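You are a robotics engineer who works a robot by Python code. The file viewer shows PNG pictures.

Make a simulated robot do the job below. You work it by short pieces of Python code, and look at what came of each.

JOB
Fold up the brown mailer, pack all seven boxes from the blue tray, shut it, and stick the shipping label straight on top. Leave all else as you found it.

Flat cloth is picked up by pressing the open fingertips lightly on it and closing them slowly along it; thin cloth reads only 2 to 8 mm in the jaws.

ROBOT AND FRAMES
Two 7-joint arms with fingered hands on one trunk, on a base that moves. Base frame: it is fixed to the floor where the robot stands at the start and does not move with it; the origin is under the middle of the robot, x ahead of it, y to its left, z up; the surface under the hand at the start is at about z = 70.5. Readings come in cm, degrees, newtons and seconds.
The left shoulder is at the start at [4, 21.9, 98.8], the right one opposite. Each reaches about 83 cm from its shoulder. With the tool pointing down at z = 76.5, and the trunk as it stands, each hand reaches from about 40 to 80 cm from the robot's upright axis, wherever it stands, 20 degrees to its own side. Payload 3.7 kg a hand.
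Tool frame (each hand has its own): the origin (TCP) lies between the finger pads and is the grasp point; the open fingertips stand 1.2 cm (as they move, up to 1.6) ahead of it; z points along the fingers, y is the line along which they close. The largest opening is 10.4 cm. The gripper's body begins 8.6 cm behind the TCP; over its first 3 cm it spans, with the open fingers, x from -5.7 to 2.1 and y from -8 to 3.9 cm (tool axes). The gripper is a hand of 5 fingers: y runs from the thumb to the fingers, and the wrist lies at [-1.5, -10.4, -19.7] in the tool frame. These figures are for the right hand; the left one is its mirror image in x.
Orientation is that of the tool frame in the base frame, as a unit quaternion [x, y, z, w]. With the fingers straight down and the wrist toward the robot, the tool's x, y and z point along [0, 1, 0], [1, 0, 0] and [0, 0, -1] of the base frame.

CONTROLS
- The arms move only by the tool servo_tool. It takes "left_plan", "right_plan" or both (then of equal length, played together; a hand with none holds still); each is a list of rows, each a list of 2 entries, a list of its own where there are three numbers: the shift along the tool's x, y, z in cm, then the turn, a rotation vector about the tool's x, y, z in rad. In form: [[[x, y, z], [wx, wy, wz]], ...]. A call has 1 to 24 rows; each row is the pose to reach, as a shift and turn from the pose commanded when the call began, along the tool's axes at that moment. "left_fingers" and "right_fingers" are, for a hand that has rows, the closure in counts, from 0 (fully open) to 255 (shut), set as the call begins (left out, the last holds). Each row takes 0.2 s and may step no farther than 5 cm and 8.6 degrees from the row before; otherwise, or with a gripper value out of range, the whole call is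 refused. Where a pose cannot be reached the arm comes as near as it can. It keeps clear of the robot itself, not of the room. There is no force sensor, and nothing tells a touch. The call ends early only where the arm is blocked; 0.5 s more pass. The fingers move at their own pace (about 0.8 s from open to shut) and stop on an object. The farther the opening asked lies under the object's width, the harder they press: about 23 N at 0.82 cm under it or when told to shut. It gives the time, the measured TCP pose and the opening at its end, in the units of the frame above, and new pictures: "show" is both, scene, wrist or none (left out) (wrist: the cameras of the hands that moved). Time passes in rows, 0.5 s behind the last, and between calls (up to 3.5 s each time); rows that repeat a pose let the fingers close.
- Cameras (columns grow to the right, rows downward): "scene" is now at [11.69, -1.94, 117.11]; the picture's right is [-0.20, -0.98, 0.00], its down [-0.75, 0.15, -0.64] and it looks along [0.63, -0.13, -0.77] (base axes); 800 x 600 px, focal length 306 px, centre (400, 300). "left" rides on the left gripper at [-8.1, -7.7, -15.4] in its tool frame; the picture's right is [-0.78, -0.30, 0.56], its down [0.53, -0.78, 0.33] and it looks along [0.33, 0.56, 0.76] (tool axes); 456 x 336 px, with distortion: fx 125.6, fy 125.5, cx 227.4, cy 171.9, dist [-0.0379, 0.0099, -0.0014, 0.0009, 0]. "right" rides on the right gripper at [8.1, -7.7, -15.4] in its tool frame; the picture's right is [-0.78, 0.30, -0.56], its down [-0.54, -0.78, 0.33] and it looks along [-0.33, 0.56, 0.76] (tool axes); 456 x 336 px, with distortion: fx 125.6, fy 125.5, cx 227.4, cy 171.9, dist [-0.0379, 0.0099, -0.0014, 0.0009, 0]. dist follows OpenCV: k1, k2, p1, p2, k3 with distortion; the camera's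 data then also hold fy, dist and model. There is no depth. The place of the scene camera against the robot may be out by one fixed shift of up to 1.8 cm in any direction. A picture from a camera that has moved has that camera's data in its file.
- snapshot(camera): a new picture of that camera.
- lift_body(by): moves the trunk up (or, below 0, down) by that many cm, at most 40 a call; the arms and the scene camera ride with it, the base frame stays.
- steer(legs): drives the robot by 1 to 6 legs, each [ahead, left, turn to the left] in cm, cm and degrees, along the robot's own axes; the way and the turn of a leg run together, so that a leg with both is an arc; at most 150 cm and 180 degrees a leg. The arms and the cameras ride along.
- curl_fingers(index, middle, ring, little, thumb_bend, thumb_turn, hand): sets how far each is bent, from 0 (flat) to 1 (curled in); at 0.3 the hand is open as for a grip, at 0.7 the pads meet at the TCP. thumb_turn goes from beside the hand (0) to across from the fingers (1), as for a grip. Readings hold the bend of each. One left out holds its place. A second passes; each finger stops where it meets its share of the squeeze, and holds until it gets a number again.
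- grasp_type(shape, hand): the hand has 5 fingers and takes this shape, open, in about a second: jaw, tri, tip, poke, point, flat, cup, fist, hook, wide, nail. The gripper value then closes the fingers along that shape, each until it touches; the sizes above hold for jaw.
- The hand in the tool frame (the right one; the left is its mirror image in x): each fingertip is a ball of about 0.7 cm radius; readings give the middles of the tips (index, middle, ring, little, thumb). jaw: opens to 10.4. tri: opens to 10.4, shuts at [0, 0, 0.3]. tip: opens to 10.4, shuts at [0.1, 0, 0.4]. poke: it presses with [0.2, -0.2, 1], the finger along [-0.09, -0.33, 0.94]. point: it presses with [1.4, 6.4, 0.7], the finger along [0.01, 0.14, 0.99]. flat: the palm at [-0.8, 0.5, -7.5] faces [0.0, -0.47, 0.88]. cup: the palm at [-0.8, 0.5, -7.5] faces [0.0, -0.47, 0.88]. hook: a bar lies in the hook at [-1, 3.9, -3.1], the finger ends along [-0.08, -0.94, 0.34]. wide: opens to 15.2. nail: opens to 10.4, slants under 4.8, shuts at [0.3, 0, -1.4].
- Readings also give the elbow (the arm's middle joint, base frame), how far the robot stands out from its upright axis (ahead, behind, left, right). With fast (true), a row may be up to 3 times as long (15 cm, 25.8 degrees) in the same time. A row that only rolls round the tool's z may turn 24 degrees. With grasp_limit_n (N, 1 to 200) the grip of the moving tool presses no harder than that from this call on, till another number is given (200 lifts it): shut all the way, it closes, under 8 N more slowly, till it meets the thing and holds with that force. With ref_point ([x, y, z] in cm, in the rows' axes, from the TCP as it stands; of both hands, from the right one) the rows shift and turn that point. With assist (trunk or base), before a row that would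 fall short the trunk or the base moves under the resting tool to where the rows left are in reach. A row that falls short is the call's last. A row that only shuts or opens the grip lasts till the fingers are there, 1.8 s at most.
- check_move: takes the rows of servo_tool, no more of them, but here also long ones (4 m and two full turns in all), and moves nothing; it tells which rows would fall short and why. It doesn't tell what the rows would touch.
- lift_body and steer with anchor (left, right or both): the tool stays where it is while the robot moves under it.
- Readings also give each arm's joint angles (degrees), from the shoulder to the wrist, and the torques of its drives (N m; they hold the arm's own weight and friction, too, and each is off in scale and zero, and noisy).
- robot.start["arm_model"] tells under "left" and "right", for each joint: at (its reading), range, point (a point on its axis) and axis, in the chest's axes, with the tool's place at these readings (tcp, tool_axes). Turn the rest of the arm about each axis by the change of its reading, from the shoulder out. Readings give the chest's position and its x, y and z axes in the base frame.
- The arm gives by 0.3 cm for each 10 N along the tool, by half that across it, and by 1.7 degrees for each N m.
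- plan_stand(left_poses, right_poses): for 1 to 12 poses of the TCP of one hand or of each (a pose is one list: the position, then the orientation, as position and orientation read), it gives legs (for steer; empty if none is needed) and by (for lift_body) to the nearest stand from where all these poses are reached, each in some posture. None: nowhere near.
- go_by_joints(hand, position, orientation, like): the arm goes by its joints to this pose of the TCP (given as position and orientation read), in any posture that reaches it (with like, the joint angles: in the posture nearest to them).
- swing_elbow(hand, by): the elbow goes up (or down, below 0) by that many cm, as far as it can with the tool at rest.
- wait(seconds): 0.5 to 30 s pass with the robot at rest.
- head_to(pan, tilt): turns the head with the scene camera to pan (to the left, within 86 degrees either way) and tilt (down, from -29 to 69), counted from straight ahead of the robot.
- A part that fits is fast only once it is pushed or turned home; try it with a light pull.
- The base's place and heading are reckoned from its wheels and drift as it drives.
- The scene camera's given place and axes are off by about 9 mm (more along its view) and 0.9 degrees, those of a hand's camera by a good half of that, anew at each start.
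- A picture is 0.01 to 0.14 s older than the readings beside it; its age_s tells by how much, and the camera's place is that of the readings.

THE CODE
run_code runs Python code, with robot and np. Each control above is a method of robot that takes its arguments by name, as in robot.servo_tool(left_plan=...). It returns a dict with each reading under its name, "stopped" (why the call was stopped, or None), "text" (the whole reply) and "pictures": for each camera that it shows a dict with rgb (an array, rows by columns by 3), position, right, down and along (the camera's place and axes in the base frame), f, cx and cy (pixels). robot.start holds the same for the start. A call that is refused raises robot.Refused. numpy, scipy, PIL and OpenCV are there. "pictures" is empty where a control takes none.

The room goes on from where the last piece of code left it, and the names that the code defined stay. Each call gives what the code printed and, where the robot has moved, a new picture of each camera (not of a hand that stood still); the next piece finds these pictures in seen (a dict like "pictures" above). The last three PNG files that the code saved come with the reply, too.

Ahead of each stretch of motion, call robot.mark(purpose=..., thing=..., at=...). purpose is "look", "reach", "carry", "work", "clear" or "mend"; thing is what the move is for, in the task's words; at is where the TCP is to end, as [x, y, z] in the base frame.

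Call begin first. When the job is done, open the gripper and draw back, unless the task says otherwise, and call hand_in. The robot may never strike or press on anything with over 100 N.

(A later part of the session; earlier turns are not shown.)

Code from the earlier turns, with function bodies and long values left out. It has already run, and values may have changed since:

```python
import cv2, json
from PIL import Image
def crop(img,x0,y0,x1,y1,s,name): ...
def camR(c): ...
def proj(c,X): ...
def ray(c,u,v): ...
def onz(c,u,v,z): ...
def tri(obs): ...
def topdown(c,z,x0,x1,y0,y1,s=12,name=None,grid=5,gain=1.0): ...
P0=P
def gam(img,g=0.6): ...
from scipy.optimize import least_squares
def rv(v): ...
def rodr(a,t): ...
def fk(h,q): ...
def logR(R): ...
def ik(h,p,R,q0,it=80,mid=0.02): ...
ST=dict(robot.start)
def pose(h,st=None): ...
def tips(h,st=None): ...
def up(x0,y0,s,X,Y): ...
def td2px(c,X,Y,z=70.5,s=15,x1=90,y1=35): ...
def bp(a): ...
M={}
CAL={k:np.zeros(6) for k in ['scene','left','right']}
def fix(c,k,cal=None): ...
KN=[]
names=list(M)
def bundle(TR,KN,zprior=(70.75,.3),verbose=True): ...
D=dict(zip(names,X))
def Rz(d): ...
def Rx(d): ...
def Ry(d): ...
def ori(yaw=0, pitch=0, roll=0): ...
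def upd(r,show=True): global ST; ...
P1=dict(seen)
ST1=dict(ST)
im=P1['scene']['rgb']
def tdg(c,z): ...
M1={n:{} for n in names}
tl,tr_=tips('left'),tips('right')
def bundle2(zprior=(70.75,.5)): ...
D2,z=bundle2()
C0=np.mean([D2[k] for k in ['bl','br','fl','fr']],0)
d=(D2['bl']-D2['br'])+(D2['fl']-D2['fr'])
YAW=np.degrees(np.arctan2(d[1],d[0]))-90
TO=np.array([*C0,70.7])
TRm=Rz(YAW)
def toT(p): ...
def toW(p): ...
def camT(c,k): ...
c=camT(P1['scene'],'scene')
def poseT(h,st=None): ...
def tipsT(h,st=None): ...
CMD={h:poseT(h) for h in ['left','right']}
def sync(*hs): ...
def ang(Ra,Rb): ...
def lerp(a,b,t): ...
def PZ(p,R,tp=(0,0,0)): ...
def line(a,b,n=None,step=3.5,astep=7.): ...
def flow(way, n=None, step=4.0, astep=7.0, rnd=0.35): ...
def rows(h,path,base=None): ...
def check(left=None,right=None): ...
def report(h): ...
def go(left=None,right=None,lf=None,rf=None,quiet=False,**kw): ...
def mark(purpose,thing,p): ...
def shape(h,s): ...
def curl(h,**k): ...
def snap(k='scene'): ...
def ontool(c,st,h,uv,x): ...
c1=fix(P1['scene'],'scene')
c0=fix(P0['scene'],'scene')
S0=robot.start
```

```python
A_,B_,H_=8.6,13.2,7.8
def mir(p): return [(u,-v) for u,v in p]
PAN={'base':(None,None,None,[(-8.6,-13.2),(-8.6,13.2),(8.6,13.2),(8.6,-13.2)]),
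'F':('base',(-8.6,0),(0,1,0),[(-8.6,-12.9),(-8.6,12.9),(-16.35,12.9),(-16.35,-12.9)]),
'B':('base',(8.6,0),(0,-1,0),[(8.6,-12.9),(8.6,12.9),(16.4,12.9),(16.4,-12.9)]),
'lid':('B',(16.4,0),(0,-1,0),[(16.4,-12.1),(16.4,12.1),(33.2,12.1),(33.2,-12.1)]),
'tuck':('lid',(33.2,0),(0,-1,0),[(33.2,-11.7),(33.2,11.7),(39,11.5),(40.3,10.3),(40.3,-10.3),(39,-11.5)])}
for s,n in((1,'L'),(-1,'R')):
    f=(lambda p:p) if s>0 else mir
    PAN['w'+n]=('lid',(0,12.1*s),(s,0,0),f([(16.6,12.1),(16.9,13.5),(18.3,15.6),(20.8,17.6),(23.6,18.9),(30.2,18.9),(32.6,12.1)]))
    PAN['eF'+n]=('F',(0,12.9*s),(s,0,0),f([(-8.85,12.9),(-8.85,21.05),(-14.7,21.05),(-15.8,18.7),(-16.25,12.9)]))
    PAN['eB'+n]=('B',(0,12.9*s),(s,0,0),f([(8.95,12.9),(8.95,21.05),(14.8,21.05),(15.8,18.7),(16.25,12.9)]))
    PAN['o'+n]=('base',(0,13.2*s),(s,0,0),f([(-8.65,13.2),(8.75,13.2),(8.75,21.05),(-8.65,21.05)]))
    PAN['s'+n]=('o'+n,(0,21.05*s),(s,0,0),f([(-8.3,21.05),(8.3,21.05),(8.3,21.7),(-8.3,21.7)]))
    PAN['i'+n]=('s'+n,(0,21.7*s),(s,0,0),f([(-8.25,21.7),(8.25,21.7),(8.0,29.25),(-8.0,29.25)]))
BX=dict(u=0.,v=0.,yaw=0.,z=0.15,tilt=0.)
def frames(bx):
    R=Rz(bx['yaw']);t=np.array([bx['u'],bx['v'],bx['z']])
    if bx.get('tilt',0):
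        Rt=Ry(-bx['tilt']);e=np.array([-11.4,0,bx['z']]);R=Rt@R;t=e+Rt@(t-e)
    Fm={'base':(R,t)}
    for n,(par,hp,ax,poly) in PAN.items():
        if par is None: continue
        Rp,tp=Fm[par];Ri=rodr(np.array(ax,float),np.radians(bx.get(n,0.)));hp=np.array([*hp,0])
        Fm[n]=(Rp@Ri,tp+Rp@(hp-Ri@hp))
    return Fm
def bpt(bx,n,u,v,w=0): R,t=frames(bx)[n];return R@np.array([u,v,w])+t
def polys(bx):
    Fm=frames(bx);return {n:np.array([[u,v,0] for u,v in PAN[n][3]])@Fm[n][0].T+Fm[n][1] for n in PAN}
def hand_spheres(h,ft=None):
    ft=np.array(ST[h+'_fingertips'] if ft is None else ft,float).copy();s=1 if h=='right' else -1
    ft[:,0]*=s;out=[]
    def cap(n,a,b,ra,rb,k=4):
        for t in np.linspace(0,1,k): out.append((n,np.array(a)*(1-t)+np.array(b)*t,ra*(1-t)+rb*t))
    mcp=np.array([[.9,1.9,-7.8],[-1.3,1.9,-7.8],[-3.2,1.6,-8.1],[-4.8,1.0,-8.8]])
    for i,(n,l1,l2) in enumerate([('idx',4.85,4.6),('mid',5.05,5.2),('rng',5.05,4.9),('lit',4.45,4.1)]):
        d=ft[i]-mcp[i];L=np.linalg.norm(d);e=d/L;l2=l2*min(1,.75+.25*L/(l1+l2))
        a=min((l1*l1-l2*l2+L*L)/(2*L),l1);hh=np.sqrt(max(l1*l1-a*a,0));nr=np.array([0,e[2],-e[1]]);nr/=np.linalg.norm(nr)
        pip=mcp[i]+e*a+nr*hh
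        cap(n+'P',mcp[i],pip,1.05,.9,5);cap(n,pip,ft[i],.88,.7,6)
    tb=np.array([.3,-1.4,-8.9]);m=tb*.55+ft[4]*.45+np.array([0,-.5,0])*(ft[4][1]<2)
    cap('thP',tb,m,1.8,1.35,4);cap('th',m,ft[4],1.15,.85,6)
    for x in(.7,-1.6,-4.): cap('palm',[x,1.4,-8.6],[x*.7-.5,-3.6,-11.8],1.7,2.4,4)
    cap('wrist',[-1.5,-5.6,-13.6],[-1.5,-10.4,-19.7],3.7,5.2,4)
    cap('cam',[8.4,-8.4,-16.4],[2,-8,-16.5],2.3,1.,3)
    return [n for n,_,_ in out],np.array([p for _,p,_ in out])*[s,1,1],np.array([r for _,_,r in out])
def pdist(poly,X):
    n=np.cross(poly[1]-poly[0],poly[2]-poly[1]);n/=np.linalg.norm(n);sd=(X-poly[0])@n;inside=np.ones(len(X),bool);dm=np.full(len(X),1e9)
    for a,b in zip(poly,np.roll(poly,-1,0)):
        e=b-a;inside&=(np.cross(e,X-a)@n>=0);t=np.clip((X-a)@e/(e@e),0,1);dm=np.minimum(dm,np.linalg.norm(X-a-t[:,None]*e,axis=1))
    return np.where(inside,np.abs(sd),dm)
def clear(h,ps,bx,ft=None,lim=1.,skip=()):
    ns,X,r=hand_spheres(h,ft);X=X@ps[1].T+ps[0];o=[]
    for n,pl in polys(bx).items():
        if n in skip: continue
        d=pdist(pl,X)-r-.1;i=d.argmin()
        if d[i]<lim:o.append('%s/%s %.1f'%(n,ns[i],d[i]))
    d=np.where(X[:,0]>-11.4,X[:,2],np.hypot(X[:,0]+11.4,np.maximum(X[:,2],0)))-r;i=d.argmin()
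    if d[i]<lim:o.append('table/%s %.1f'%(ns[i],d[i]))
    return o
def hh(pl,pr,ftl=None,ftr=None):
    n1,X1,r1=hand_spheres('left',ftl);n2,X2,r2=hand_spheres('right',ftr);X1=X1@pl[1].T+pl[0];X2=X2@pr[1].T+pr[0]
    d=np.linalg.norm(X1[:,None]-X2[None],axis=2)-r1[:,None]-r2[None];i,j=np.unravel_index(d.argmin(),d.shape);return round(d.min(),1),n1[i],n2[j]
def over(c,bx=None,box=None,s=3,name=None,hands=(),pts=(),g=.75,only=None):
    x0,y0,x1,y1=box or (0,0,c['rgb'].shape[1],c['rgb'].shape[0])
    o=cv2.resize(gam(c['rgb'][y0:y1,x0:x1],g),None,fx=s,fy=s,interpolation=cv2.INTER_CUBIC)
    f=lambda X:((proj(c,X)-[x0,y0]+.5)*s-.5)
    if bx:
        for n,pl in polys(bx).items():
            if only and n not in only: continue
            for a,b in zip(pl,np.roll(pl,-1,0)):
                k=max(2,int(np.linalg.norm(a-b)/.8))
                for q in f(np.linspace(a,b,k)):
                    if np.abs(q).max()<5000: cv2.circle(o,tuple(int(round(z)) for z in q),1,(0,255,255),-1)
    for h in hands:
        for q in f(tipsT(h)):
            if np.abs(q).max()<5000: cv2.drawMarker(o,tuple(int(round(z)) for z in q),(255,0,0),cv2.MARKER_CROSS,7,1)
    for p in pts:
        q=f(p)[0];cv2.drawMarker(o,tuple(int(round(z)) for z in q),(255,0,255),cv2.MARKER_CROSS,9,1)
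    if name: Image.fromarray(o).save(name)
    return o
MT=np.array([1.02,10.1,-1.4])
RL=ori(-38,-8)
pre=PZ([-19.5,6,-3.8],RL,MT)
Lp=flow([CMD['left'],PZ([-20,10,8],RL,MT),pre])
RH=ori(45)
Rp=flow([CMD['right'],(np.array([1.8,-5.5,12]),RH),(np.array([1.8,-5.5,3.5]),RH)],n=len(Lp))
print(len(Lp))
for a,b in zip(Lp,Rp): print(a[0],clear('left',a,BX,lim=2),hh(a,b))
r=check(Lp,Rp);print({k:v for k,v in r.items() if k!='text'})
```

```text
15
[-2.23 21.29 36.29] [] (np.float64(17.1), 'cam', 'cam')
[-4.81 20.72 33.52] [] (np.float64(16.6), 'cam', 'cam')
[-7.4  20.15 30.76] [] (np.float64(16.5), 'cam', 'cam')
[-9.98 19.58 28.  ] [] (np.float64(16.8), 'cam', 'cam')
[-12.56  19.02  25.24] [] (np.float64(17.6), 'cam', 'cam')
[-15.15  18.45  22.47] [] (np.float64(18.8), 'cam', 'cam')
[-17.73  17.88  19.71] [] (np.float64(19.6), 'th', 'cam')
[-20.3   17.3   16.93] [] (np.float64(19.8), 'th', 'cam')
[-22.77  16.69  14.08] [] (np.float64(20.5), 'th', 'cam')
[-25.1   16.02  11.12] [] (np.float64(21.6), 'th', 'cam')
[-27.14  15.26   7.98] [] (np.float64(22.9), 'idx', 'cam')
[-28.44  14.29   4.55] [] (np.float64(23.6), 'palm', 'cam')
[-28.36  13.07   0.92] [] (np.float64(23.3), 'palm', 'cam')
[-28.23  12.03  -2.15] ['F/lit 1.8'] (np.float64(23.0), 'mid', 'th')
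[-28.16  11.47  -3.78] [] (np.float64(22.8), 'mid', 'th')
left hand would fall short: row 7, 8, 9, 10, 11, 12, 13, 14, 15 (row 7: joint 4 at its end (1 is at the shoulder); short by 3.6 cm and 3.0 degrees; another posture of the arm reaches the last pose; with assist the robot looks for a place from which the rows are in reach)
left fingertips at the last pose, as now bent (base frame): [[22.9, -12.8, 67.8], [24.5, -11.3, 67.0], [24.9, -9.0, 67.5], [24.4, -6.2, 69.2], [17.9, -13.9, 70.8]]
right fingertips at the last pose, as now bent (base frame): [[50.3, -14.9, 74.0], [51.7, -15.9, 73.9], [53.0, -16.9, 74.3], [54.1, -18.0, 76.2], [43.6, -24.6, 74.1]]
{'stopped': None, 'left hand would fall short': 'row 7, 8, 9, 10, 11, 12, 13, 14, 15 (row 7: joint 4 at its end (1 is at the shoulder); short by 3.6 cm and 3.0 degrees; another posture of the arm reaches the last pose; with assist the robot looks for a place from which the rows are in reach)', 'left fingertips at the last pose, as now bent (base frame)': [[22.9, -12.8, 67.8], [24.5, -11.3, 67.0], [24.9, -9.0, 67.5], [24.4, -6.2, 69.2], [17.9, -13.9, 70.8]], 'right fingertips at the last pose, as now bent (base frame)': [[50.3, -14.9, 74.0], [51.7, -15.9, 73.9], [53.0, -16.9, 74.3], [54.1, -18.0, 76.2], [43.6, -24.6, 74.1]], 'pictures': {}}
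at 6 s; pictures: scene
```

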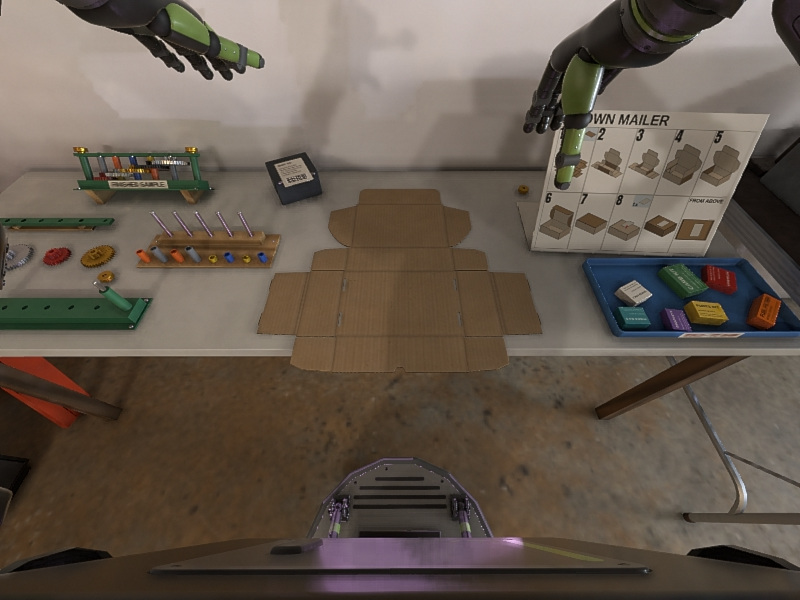

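```python
def chestT():
    return toT(ST['chest position']),TRm.T@np.array(ST['chest axes']).T
def iks(h,path,every=1,pr=True):
    cp,cR=chestT();q=np.array(ST[h+'_joint angles']);o=[]
    for i,(p,R) in enumerate(path):
        q,e,mg=ik(h,cR.T@(p-cp),cR.T@R,q,it=40)
        el=cR@fk(h,q)[2][3]+cp;o.append((q,e,mg.min(),el))
        if pr and (i%every==0 or i==len(path)-1): print(i,'e%.1f m%.0f(j%d)'%(e,mg.min(),mg.argmin()+1),q.round(0),'elbow',el.round(0))
    return o
def check(left=None,right=None):
    kw={}
    for h,p in(('left',left),('right',right)):
        if p:
            k=int(np.ceil(len(p)/24));kw[h+'_plan']=rows(h,p[::-k][::-1])
    if len(kw)==2:
        n=max(len(v) for v in kw.values());kw={k:v+[v[-1]]*(n-len(v)) for k,v in kw.items()}
    r=robot.check_move(**kw);print({k:v for k,v in r.items() if k not in('text','pictures','stopped') and 'fingertips' not in k})
RL=ori(-38,-15)
pre=PZ([-19.3,6,-3.3],RL,MT)
Lp=flow([CMD['left'],PZ([-9,9,8],ori(-30,-8),MT),PZ([-20.5,7,3],RL,MT),pre])
Rp=flow([CMD['right'],(np.array([1.8,-5.5,12]),RH),(np.array([1.8,-5.5,3.5]),RH)],n=len(Lp))
print(len(Lp))
for a,b in zip(Lp,Rp): print(a[0],clear('left',a,BX,lim=2),hh(a,b))
iks('left',Lp,2)
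check(Lp,Rp)
```

```text
15
[-1.73 21.07 36.02] [] (np.float64(16.9), 'cam', 'cam')
[-3.59 20.19 32.88] [] (np.float64(15.9), 'cam', 'cam')
[-5.45 19.31 29.74] [] (np.float64(15.2), 'cam', 'cam')
[-7.32 18.43 26.6 ] [] (np.float64(14.8), 'cam', 'cam')
[-9.18 17.55 23.46] [] (np.float64(14.7), 'cam', 'cam')
[-11.04  16.67  20.32] [] (np.float64(14.9), 'cam', 'cam')
[-12.92  15.79  17.19] [] (np.float64(15.5), 'cam', 'cam')
[-14.9   14.93  14.11] [] (np.float64(16.4), 'cam', 'cam')
[-17.06  14.11  11.15] [] (np.float64(17.6), 'cam', 'cam')
[-19.52  13.37   8.42] [] (np.float64(18.9), 'mid', 'idx')
[-22.68  12.9    6.51] [] (np.float64(19.6), 'palm', 'cam')
[-26.2   12.63   5.23] [] (np.float64(20.3), 'palm', 'cam')
[-28.7   12.18   2.71] [] (np.float64(21.4), 'palm', 'cam')
[-28.21  11.69  -0.4 ] ['F/lit 1.8'] (np.float64(21.3), 'palm', 'cam')
[-27.9   11.43  -2.04] ['F/lit 1.5'] (np.float64(21.2), 'palm', 'cam')
0 e0.0 m29(j6) [113.  54. -85. 111.  81. -86.  55.] elbow [-27.  46.  47.]
2 e0.0 m22(j4) [107.  58. -87. 122.  78. -81.  58.] elbow [-28.  48.  44.]
4 e0.0 m12(j4) [ 96.  60. -86. 132.  70. -78.  59.] elbow [-28.  48.  41.]
6 e0.0 m6(j4) [ 83.  60. -85. 138.  60. -76.  60.] elbow [-29.  48.  37.]
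8 e0.0 m2(j4) [ 67.  58. -84. 142.  48. -75.  58.] elbow [-29.  48.  32.]
10 e1.6 m0(j4) [ 51.  56. -82. 144.  37. -78.  55.] elbow [-31.  47.  27.]
12 e3.8 m0(j4) [ 37.  53. -83. 144.  26. -83.  52.] elbow [-33.  46.  22.]
14 e0.0 m5(j4) [ 29.  50. -80. 139.  20. -78.  47.] elbow [-35.  45.  20.]
{'left hand would fall short': 'row 11, 12, 13 (row 11: joint 4 at its end (1 is at the shoulder); short by 3.0 cm and 3.0 degrees; another posture of the arm reaches the last pose; with assist the robot looks for a place from which the rows are in reach)'}
at 6 s; pictures: scene
```

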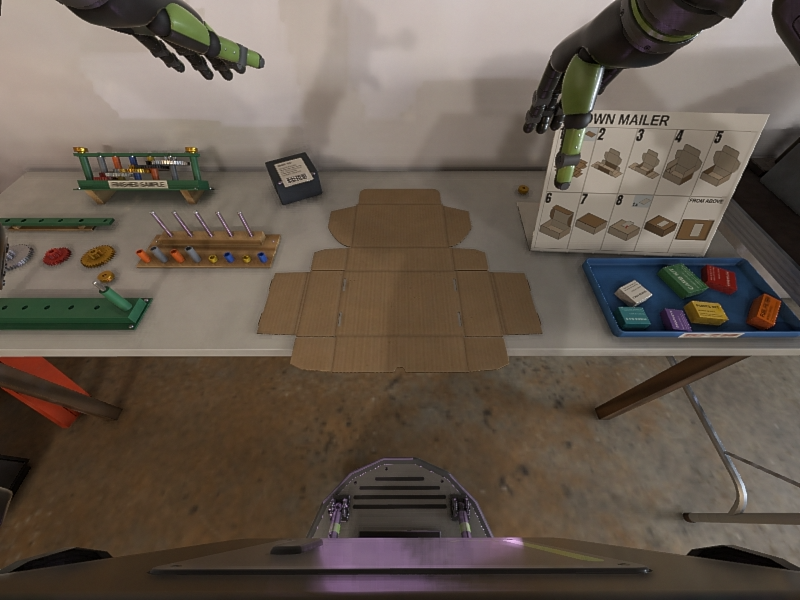

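```python
RL=ori(-40,4)
pre=PZ([-19.0,5.5,-3.3],RL,MT)
Lp=flow([CMD['left'],PZ([-7,7,6.5],ori(-30,4),MT),PZ([-19.5,5.5,2.5],RL,MT),pre])
Rp=flow([CMD['right'],(np.array([1.8,-5.5,12]),RH),(np.array([1.8,-5.5,3.5]),RH)],n=len(Lp))
print(len(Lp))
for a,b in zip(Lp,Rp): print(a[0],clear('left',a,BX,lim=2),hh(a,b)[0])
iks('left',Lp,2)
check(Lp,Rp)
```

```text
15
[-1.54 20.93 35.81] [] 16.8
[-3.15 19.85 32.36] [] 15.7
[-4.75 18.78 28.91] [] 15.0
[-6.35 17.7  25.47] [] 14.7
[-7.96 16.62 22.02] [] 14.8
[-9.56 15.54 18.57] [] 15.3
[-11.18  14.47  15.13] [] 16.1
[-12.9   13.42  11.73] [] 16.2
[-14.83  12.44   8.43] [] 15.9
[-17.14  11.59   5.34] [] 16.6
[-20.23  11.11   3.  ] [] 17.8
[-23.97  11.12   1.71] [] 19.5
[-27.26  11.13  -0.36] ['F/rng 2.0'] 21.5
[-27.45  11.13  -3.63] ['F/lit 1.6'] 21.9
[-27.3   11.13  -5.4 ] [] 21.9
0 e0.0 m30(j6) [112.  54. -85. 111.  80. -85.  56.] elbow [-27.  46.  47.]
2 e0.0 m20(j4) [103.  58. -85. 124.  72. -79.  60.] elbow [-28.  48.  43.]
4 e0.0 m10(j4) [ 89.  60. -83. 134.  60. -75.  63.] elbow [-29.  48.  39.]
6 e0.0 m5(j4) [ 70.  60. -80. 139.  44. -72.  62.] elbow [-29.  48.  33.]
8 e0.0 m3(j4) [ 48.  57. -74. 141.  27. -69.  57.] elbow [-32.  47.  27.]
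10 e0.0 m2(j4) [ 25.  56. -69. 142.  12. -64.  50.] elbow [-37.  47.  22.]
12 e0.0 m0(j4) [  8.  59. -69. 144.  -2. -57.  46.] elbow [-43.  48.  21.]
14 e0.0 m10(j4) [  4.  57. -69. 134.  -7. -49.  47.] elbow [-44.  47.  20.]
{'every row is in reach': ''}
at 6 s; pictures: scene
```

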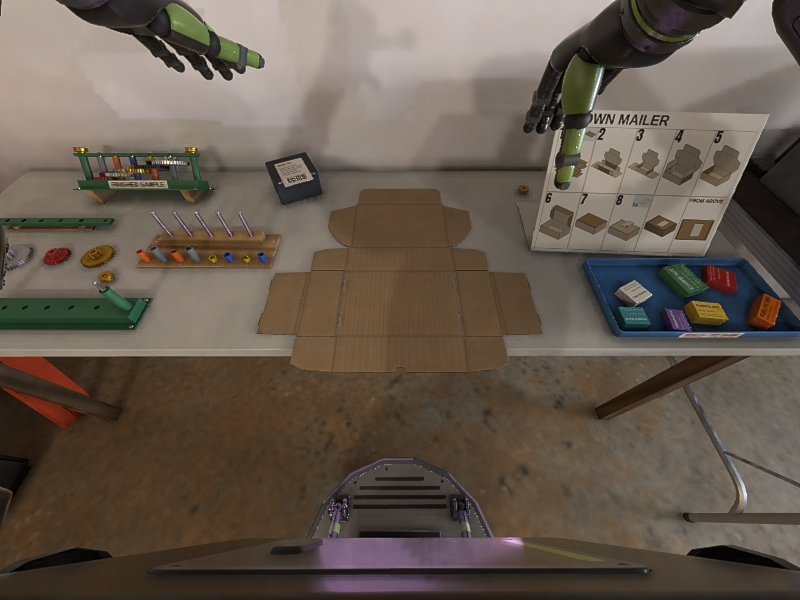

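```python
mark('reach','front wall and base of the mailer',pre[0])
r=go(Lp,Rp)
print(ST['left_fingertips'],ST['right_fingertips'],ST['chest position'])
```

```text
left T [-27.45  11.23  -5.24] err [-0.15  0.1   0.16] rot err [-0.03 -0.04 -0.13] w 0.0 q [ 12.  58. -78. 135. -10. -50.  53.] tau [4.17, 4.4, 3.42, 6.76, -0.47, 0.58, 0.04]
right T [ 1.8  -5.54  3.61] err [ 0.   -0.04  0.11] rot err [-0.   -0.   -0.33] w 10.37 q [ 58.  33. -74.  94.  54. -53.  16.] tau [13.82, 2.0, 6.66, 3.17, 0.0, 0.59, -0.16]
[[-1.07, 9.5, -2.22], [1.14, 10.62, -1.78], [3.3, 9.85, -2.48], [5.38, 7.27, -3.28], [-4.17, 5.75, -4.75]] [[0.57, 5.78, 0.39], [-1.01, 5.87, 0.35], [-2.77, 5.87, -0.05], [-4.33, 5.72, -1.91], [0.0, -5.91, 0.21]] [-4.51, -21.49, 109.55]
at 10 s; pictures: scene, right, left
```

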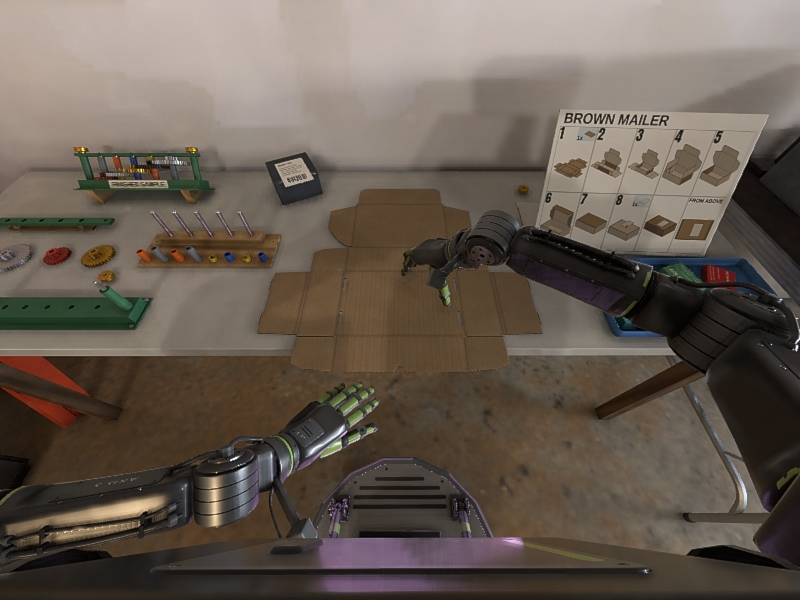

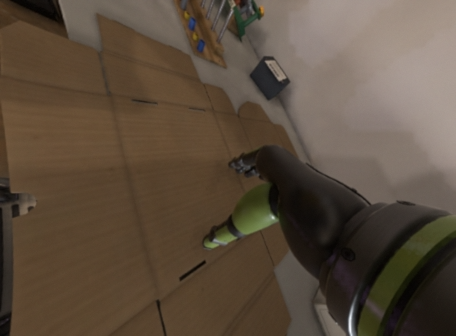

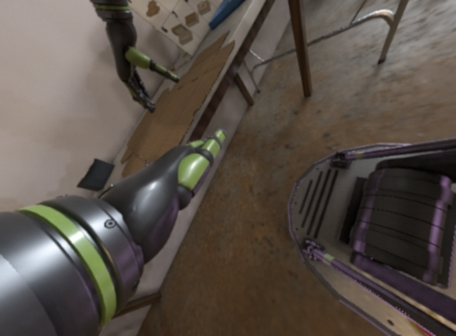

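```python
def cams(): return {k:camT(seen[k],k) for k in seen}
P2=dict(seen);ST2=dict(ST)
C=cams()
over(C['scene'],BX,(260,200,560,450),4,'a.png',hands=['left','right'])
over(C['right'],BX,(0,0,330,336),3,'b.png',hands=['right'])
over(C['left'],BX,(60,0,300,200),4,'c.png',hands=['left','right']);
```

```text
at 10 s; pictures: a.png, b.png, c.png
```

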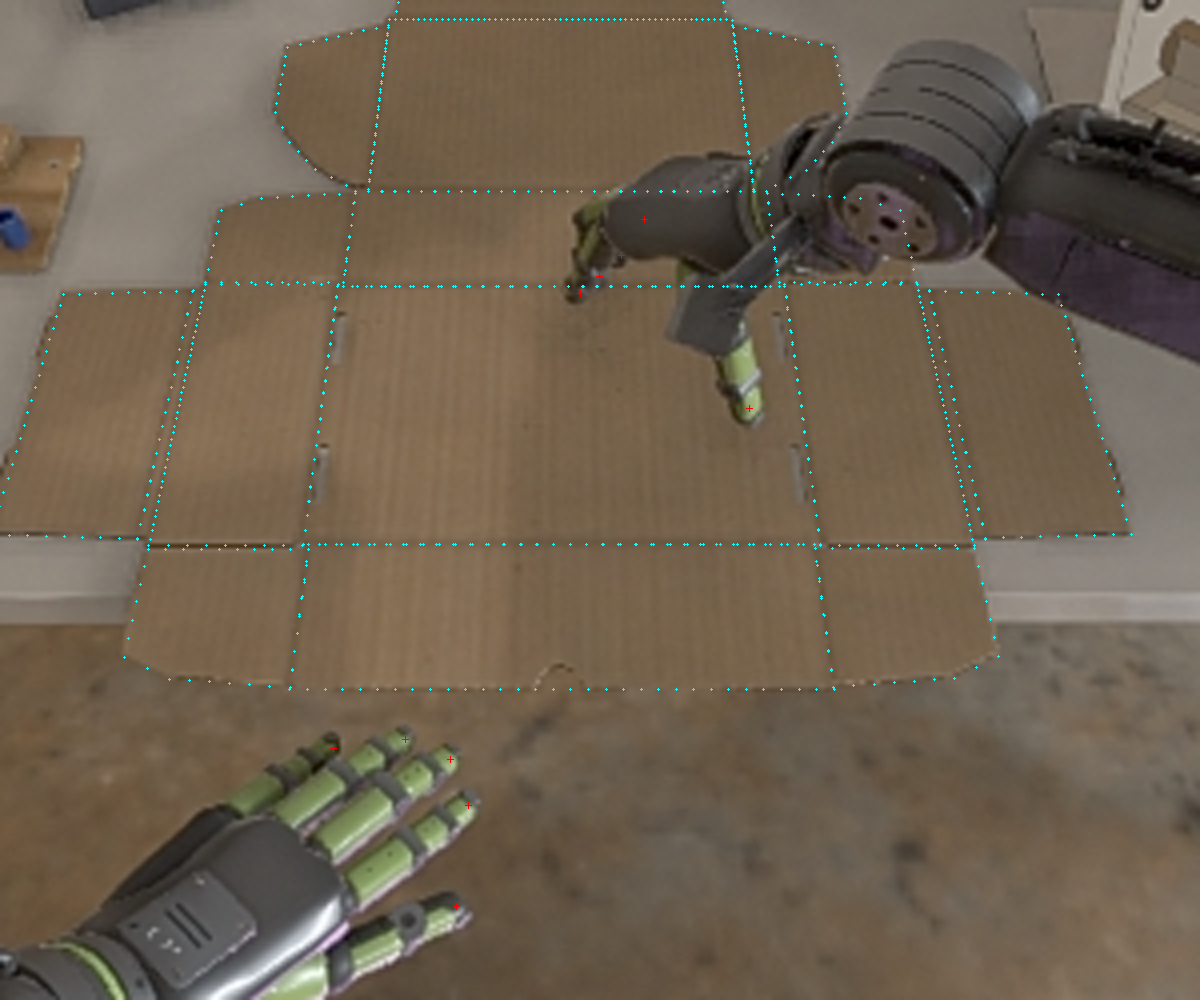

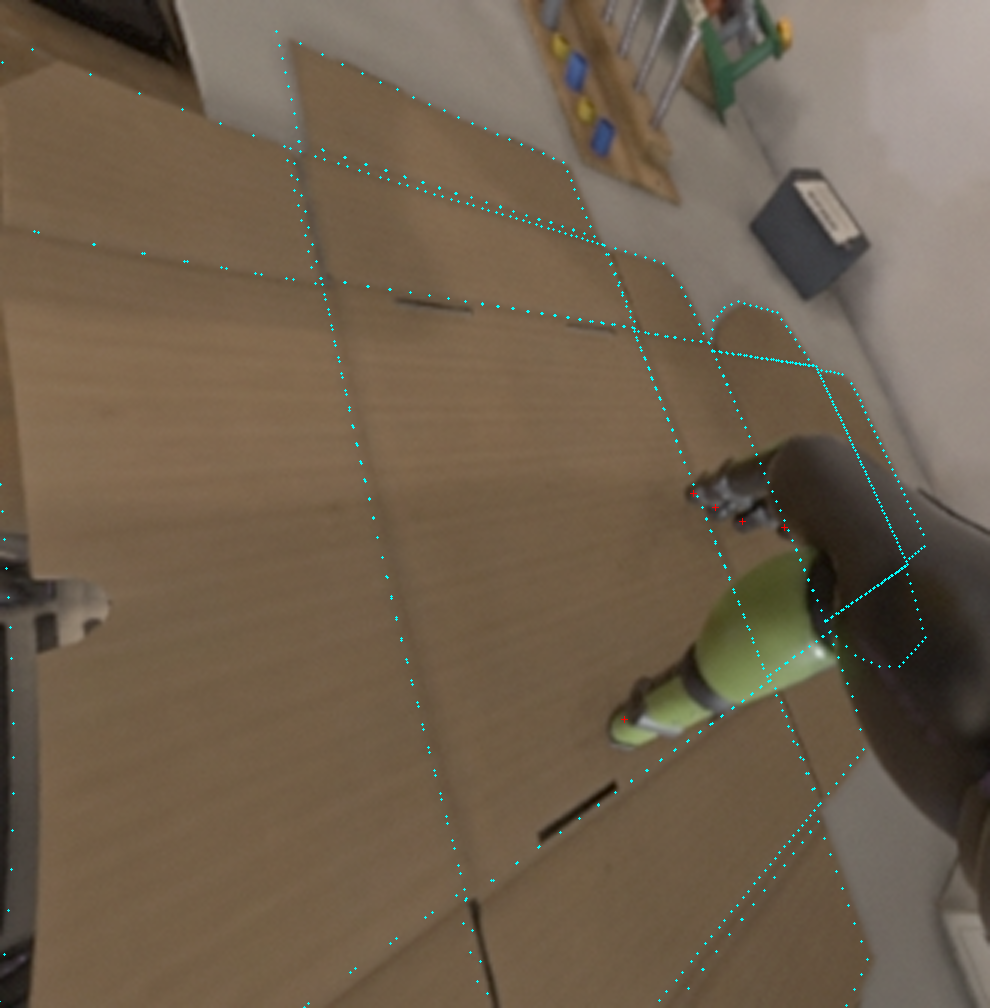

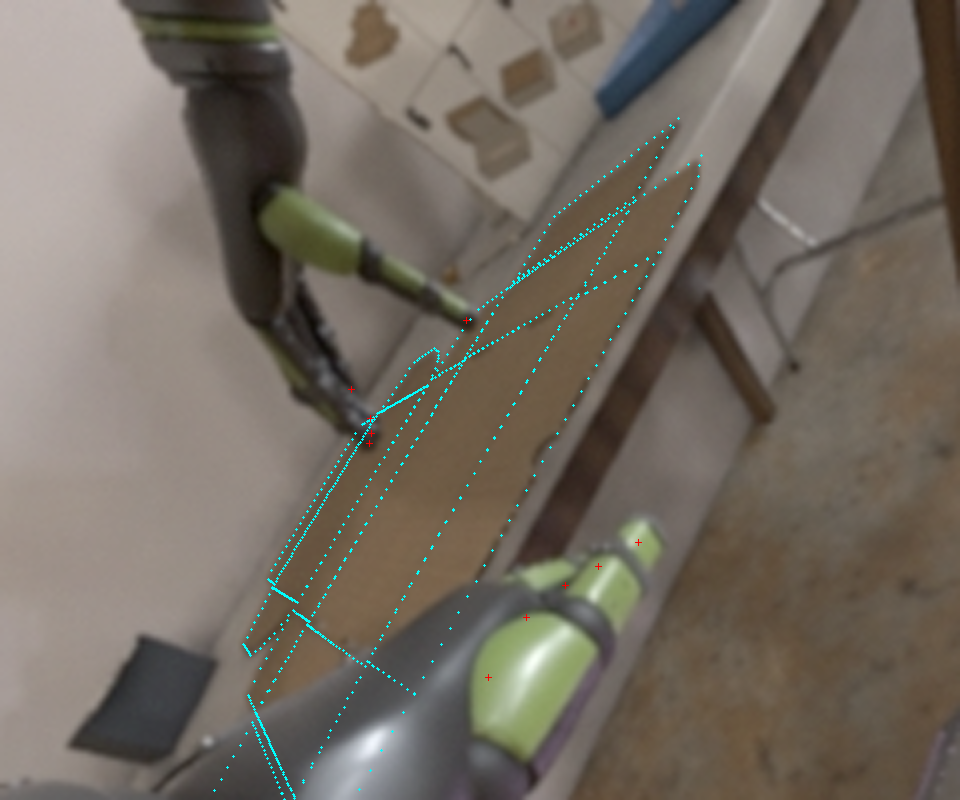

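```python
# parametric blank (symmetric), second stand
FE={'fl':lambda d:(-d[0],d[1]),'fr':lambda d:(-d[0],-d[1]),'bl':lambda d:(d[0],d[1]),'br':lambda d:(d[0],-d[1]),
 'ilf':lambda d:(-d[2],d[3]),'ilb':lambda d:(d[2],d[3]),'irf':lambda d:(-d[2],-d[3]),'irb':lambda d:(d[2],-d[3]),
 'sfl0':lambda d:(-d[4],d[6]),'sfl1':lambda d:(-d[5],d[6]),'sfr0':lambda d:(-d[4],-d[6]),'sfr1':lambda d:(-d[5],-d[6]),
 'notch':lambda d:(-d[7],0),'wl':lambda d:(d[8],d[9]),'wr':lambda d:(d[8],-d[9]),'efr':lambda d:(-d[10],-d[11]),'efl':lambda d:(-d[10],d[11])}
d0=np.array([8.65,13.15,8.0,29.2,6.3,2.8,12.65,15.15,30.2,18.9,14.7,21.05])
O2=[]
for n,p in dict(fl=(329,282),fr=(474,902),sfr0=(539,838),sfr1=(617,786),sfl0=(398,299),sfl1=(472,311),bl=(634,328),ilf=(291,40),ilb=(568,166),notch=(108,604)).items(): O2.append(('right',P2['right'],n,np.array(up(0,0,3,*p))))
for n,p in dict(fl=(307,545),fr=(819,545),bl=(341,285),br=(785,285),irf=(1132,535),irb=(1060,294),ilb=(62,293),notch=(559,664),wl=(286,46),wr=(835,46),sfl1=(324,445),sfl0=(319,500),sfr1=(796,445),sfr0=(803,502),efr=(999,656),efl=(124,657)).items(): O2.append(('scene',P2['scene'],n,np.array(up(260,200,4,*p))))
for n,p in dict(irf=(679,120),efr=(698,162)).items(): O2.append(('left',P2['left'],n,np.array(up(60,0,4,*p))))
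for n in ['wl','wr','ilb','ilf']:
    for k in ['left','right']:
        if k in M1[n]: O2.append((k,P1[k],n,M1[n][k]))
tl,tr_=tips('left'),tips('right')
for X,p,s in [(tl[0],(466,804),.7),(tl[1],(449,758),.7),(tl[2],(401,739),.7),(tl[3],(330,745),.7),(tr_[0],(576,291),1),(tr_[4],(747,411),1.5)]: KN.append(('scene',P2['scene'],X,np.array(up(260,200,4,*p)),s))
KN.append(('left',P2['left'],tr_[4],np.array(up(60,0,4,467,319)),1))
def bundle3():
    def res(x):
        cal={k:x[6*i:6*i+6] for i,k in enumerate(['scene','left','right'])};z=x[18];od=x[19:22];d=x[22:];r=[];cache={}
        def F(c,k):
            if id(c) not in cache: cache[id(c)]=fix(c,k,cal[k])
            return cache[id(c)]
        for k,c,n,uv in O2: r+=list((proj(F(c,k),toW(Rz(od[2])@[*FE[n](d),z]+[od[0],od[1],0]))[0]-uv)/.6)
        for k,c,Xk,uv,s in KN: r+=list((proj(F(c,k),Xk)[0]-uv)/s/1.3)
        r+=list(cal['scene']/np.array([1,1,1.2,.012,.012,.012]))
        for k in ['left','right']: r+=list(cal[k]/np.array([.3,.3,.4,.007,.007,.007]))
        r.append(z/.5);r+=list((d-d0)/.5)
        return np.array(r)
    s=least_squares(res,np.r_[CAL['scene'],CAL['left'],CAL['right'],0,0,0,0,d0],loss='soft_l1');x=s.x
    for i,k in enumerate(['scene','left','right']):
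        CAL[k]=x[6*i:6*i+6];print(k,CAL[k][:3],np.degrees(CAL[k][3:]))
    print('z',x[18],'+-',np.sqrt(np.linalg.inv(s.jac.T@s.jac)[18,18]),'pose',x[19:22],'d',x[22:],'rms',np.sqrt(np.mean(s.fun**2)))
    return x
x=bundle3()
```

```text
scene [-0.22  0.24  0.92] [0.   0.35 0.27]
left [ 0.02  0.15 -0.25] [-0.04 -0.08  0.49]
right [0.15 0.33 0.86] [ 0.34  0.09 -0.  ]
z -0.01705548841196701 +- 0.16692396404143056 pose [ 0.24 -0.1  -0.03] d [ 8.67 13.26  7.93 29.38  6.14  2.65 12.78 15.3  30.32 19.04 14.76 21.12] rms 0.6146546698048363
at 10 s; pictures: none, as the robot has not moved
```

```python
BX.update(u=.24,v=-.1,z=-.08)
mark('work','hold the base of the mailer',[1.8,-5.5,.8])
r=go(right=[(np.array([1.8,-5.5,z]),RH) for z in (2.2,1.4,1.0,.72)])
print(ST['right_fingertips'],ST['right_bend']);print(tipsT('right'))
```

```text
right T [ 1.79 -5.59  1.2 ] err [-0.01 -0.09  0.48] rot err [ 0.1  -0.31 -0.33] w 10.34 q [ 56.  32. -75.  91.  52. -50.  16.] tau [10.95, 2.08, 4.97, 2.16, -0.03, 0.25, -0.2]
[[0.57, 5.78, 0.39], [-1.01, 5.87, 0.35], [-2.77, 5.87, -0.05], [-4.33, 5.72, -1.91], [0.0, -5.91, 0.21]] [0.3, 0.3, 0.3, 0.3, 0.3, 0.97]
[[ 5.5  -1.12  0.84]
 [ 6.68 -2.18  0.88]
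 [ 7.91 -3.43  1.29]
 [ 8.89 -4.65  3.15]
 [-2.41 -9.74  0.96]]
at 11 s; pictures: scene, right
```

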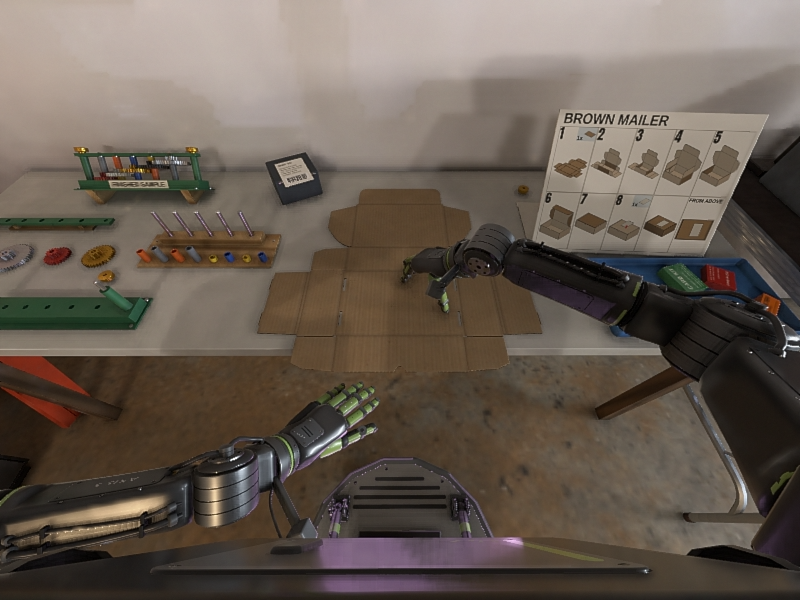

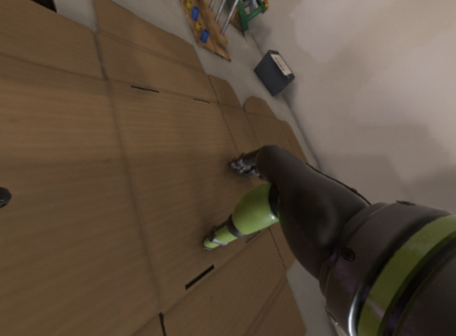

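```python
TH=np.array([0,-5.95,.22])
th0=CMD['right'][0]+CMD['right'][1]@TH
RH=ori(45,-3)
r=go(right=line(CMD['right'],PZ(th0,RH,TH),2))
MT=np.array([1.1,10.6,-1.8])
def fw(th,r=5.2,v=5.5):
    t=np.radians(th);return bpt(BX,'base',-8.6-r*np.cos(t)-.85*np.sin(t),v,r*np.sin(t)-.85*np.cos(t))
Lp=[PZ(p,RL,MT) for p in ([-16.8,5.5,-3.1],[-15,5.5,-2.4])]+[PZ(fw(t),RL,MT) for t in (0,15,30,45,60,75,90,100,108,112)]
for t,p in zip((0,0,0,15,30,45,60,75,90,100,108,112),Lp): print(t,clear('left',p,{**BX,'F':t},lim=.5),hh(p,CMD['right']))
o=iks('left',Lp,4)
```

```text
right T [ 2.02 -5.52  1.38] err [ 0.22 -0.02  0.97] rot err [ 0.88 -1.26 -0.32] w 10.24 q [ 57.  31. -75.  90.  53. -52.  15.] tau [7.77, 2.19, 1.97, 1.19, 0.14, -0.52, -0.17]
0 [] (np.float64(19.7), 'mid', 'th')
0 ['F/lit -0.7', 'eFL/lit 0.3'] (np.float64(18.4), 'mid', 'th')
0 ['F/mid -0.6'] (np.float64(17.2), 'mid', 'th')
15 ['F/rng -0.8'] (np.float64(16.9), 'idx', 'cam')
30 ['F/rng -0.7'] (np.float64(15.7), 'idx', 'cam')
45 ['F/rng -0.8', 'eFL/lit 0.4'] (np.float64(14.6), 'idx', 'cam')
60 ['F/lit -0.7', 'eFL/lit 0.4'] (np.float64(13.5), 'idx', 'cam')
75 ['F/rng -0.7'] (np.float64(12.7), 'idx', 'cam')
90 ['F/rng -0.8'] (np.float64(12.0), 'th', 'cam')
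100 ['F/rng -0.6'] (np.float64(11.5), 'th', 'cam')
108 ['F/rng -0.5'] (np.float64(11.3), 'th', 'cam')
112 ['F/rng -0.5'] (np.float64(11.2), 'th', 'cam')
0 e0.0 m12(j4) [  8.  56. -69. 132.  -3. -48.  46.] elbow [-43.  47.  20.]
4 e0.0 m7(j4) [ 16.  57. -65. 137.  11. -54.  40.] elbow [-40.  47.  21.]
8 e0.0 m8(j4) [ 24.  56. -62. 136.  23. -57.  36.] elbow [-38.  47.  22.]
11 e0.0 m11(j4) [ 26.  54. -61. 133.  27. -57.  33.] elbow [-37.  46.  21.]
at 12 s; pictures: scene
```

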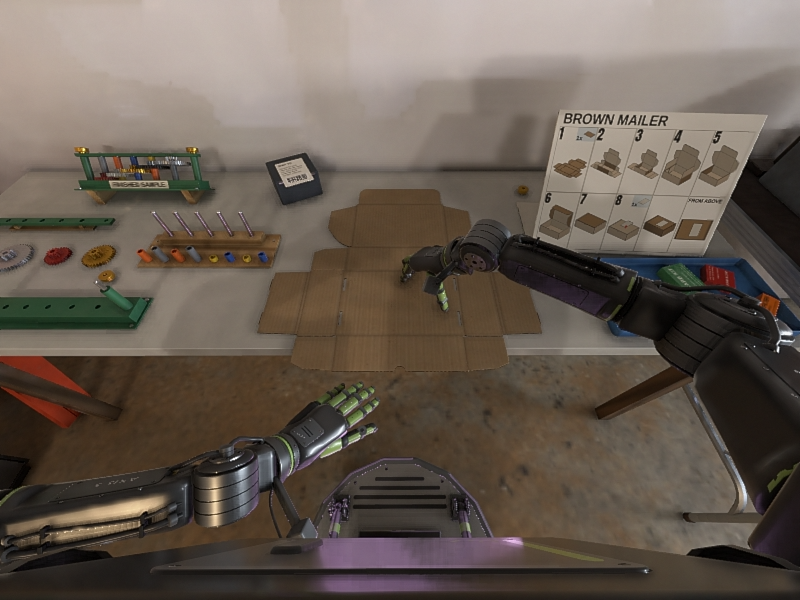

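```python
Lp=Lp[:-1]
mark('work','fold up the front wall',Lp[-1][0])
r=go(left=Lp);report('right')
C=cams();BX['F']=114
over(C['scene'],BX,(260,200,560,450),4,'a.png',hands=['left','right']);
```

```text
left T [-16.64  11.42   2.55] err [-0.37  0.15 -0.04] rot err [-0.15  0.28 -0.25] w 0.0 q [ 36.  58. -73. 134.  24. -54.  42.] tau [11.68, 2.71, 8.14, 4.97, -1.5, 1.4, 0.01]
right T [ 2.23 -5.24  1.51] err [0.43 0.26 1.1 ] rot err [ 1.03 -1.47 -0.43] w 9.9 q [ 57.  31. -75.  90.  53. -52.  15.] tau [5.57, 2.73, 0.19, 1.97, 0.88, -1.39, -0.37]
at 15 s; pictures: scene, right, left, a.png
```

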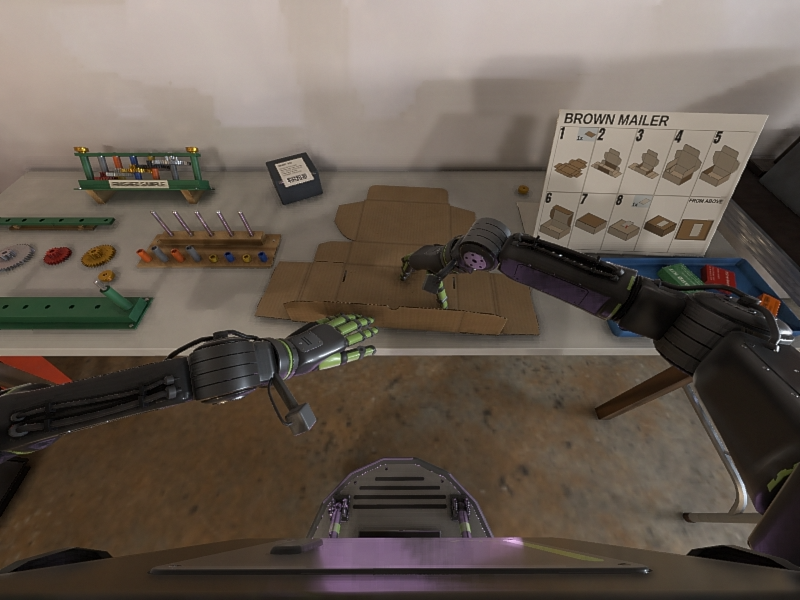

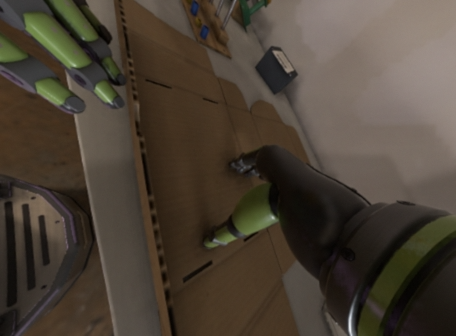

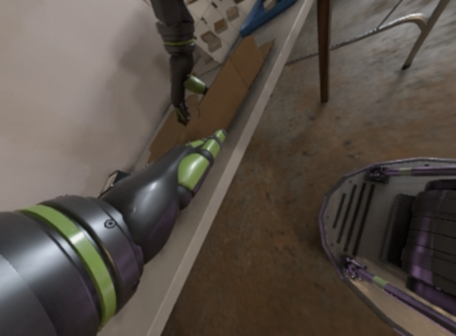

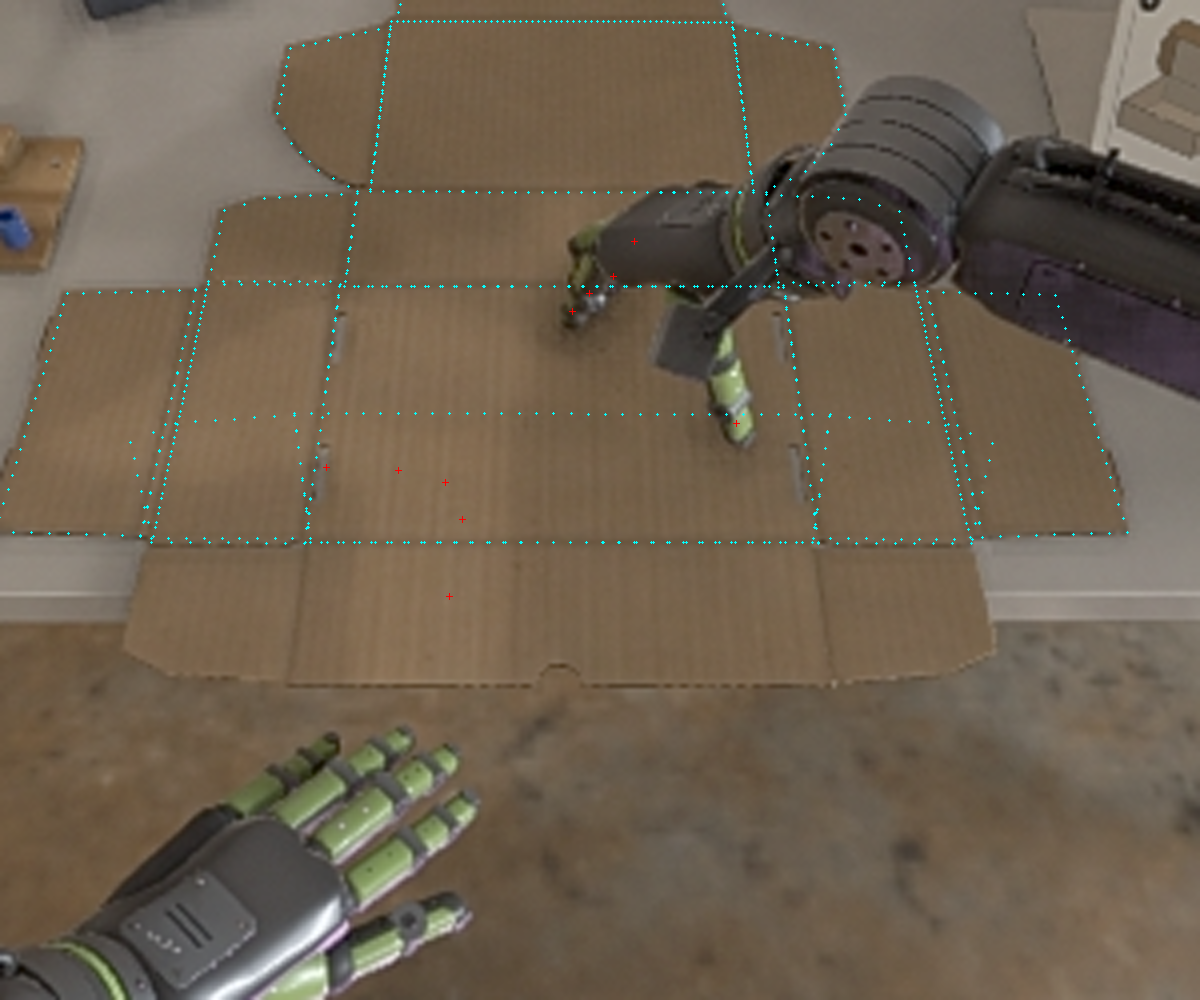

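```python
C=cams()
over(C['scene'],None,(240,170,560,370),4,'a.png',hands=['left','right'])
over(C['right'],None,(0,0,330,336),3,'b.png',hands=['left','right']);
print(ST['left_fingertips'],ST['right_fingertips'])
```

```text
[[-1.07, 9.53, -2.31], [1.14, 10.62, -1.78], [3.17, 9.57, -2.22], [5.43, 7.21, -3.22], [-4.17, 5.75, -4.75]] [[0.63, 5.88, 0.31], [-1.03, 6.1, 0.29], [-2.77, 5.87, -0.05], [-4.33, 5.72, -1.91], [0.0, -5.91, 0.21]]
at 15 s; pictures: a.png, b.png
```

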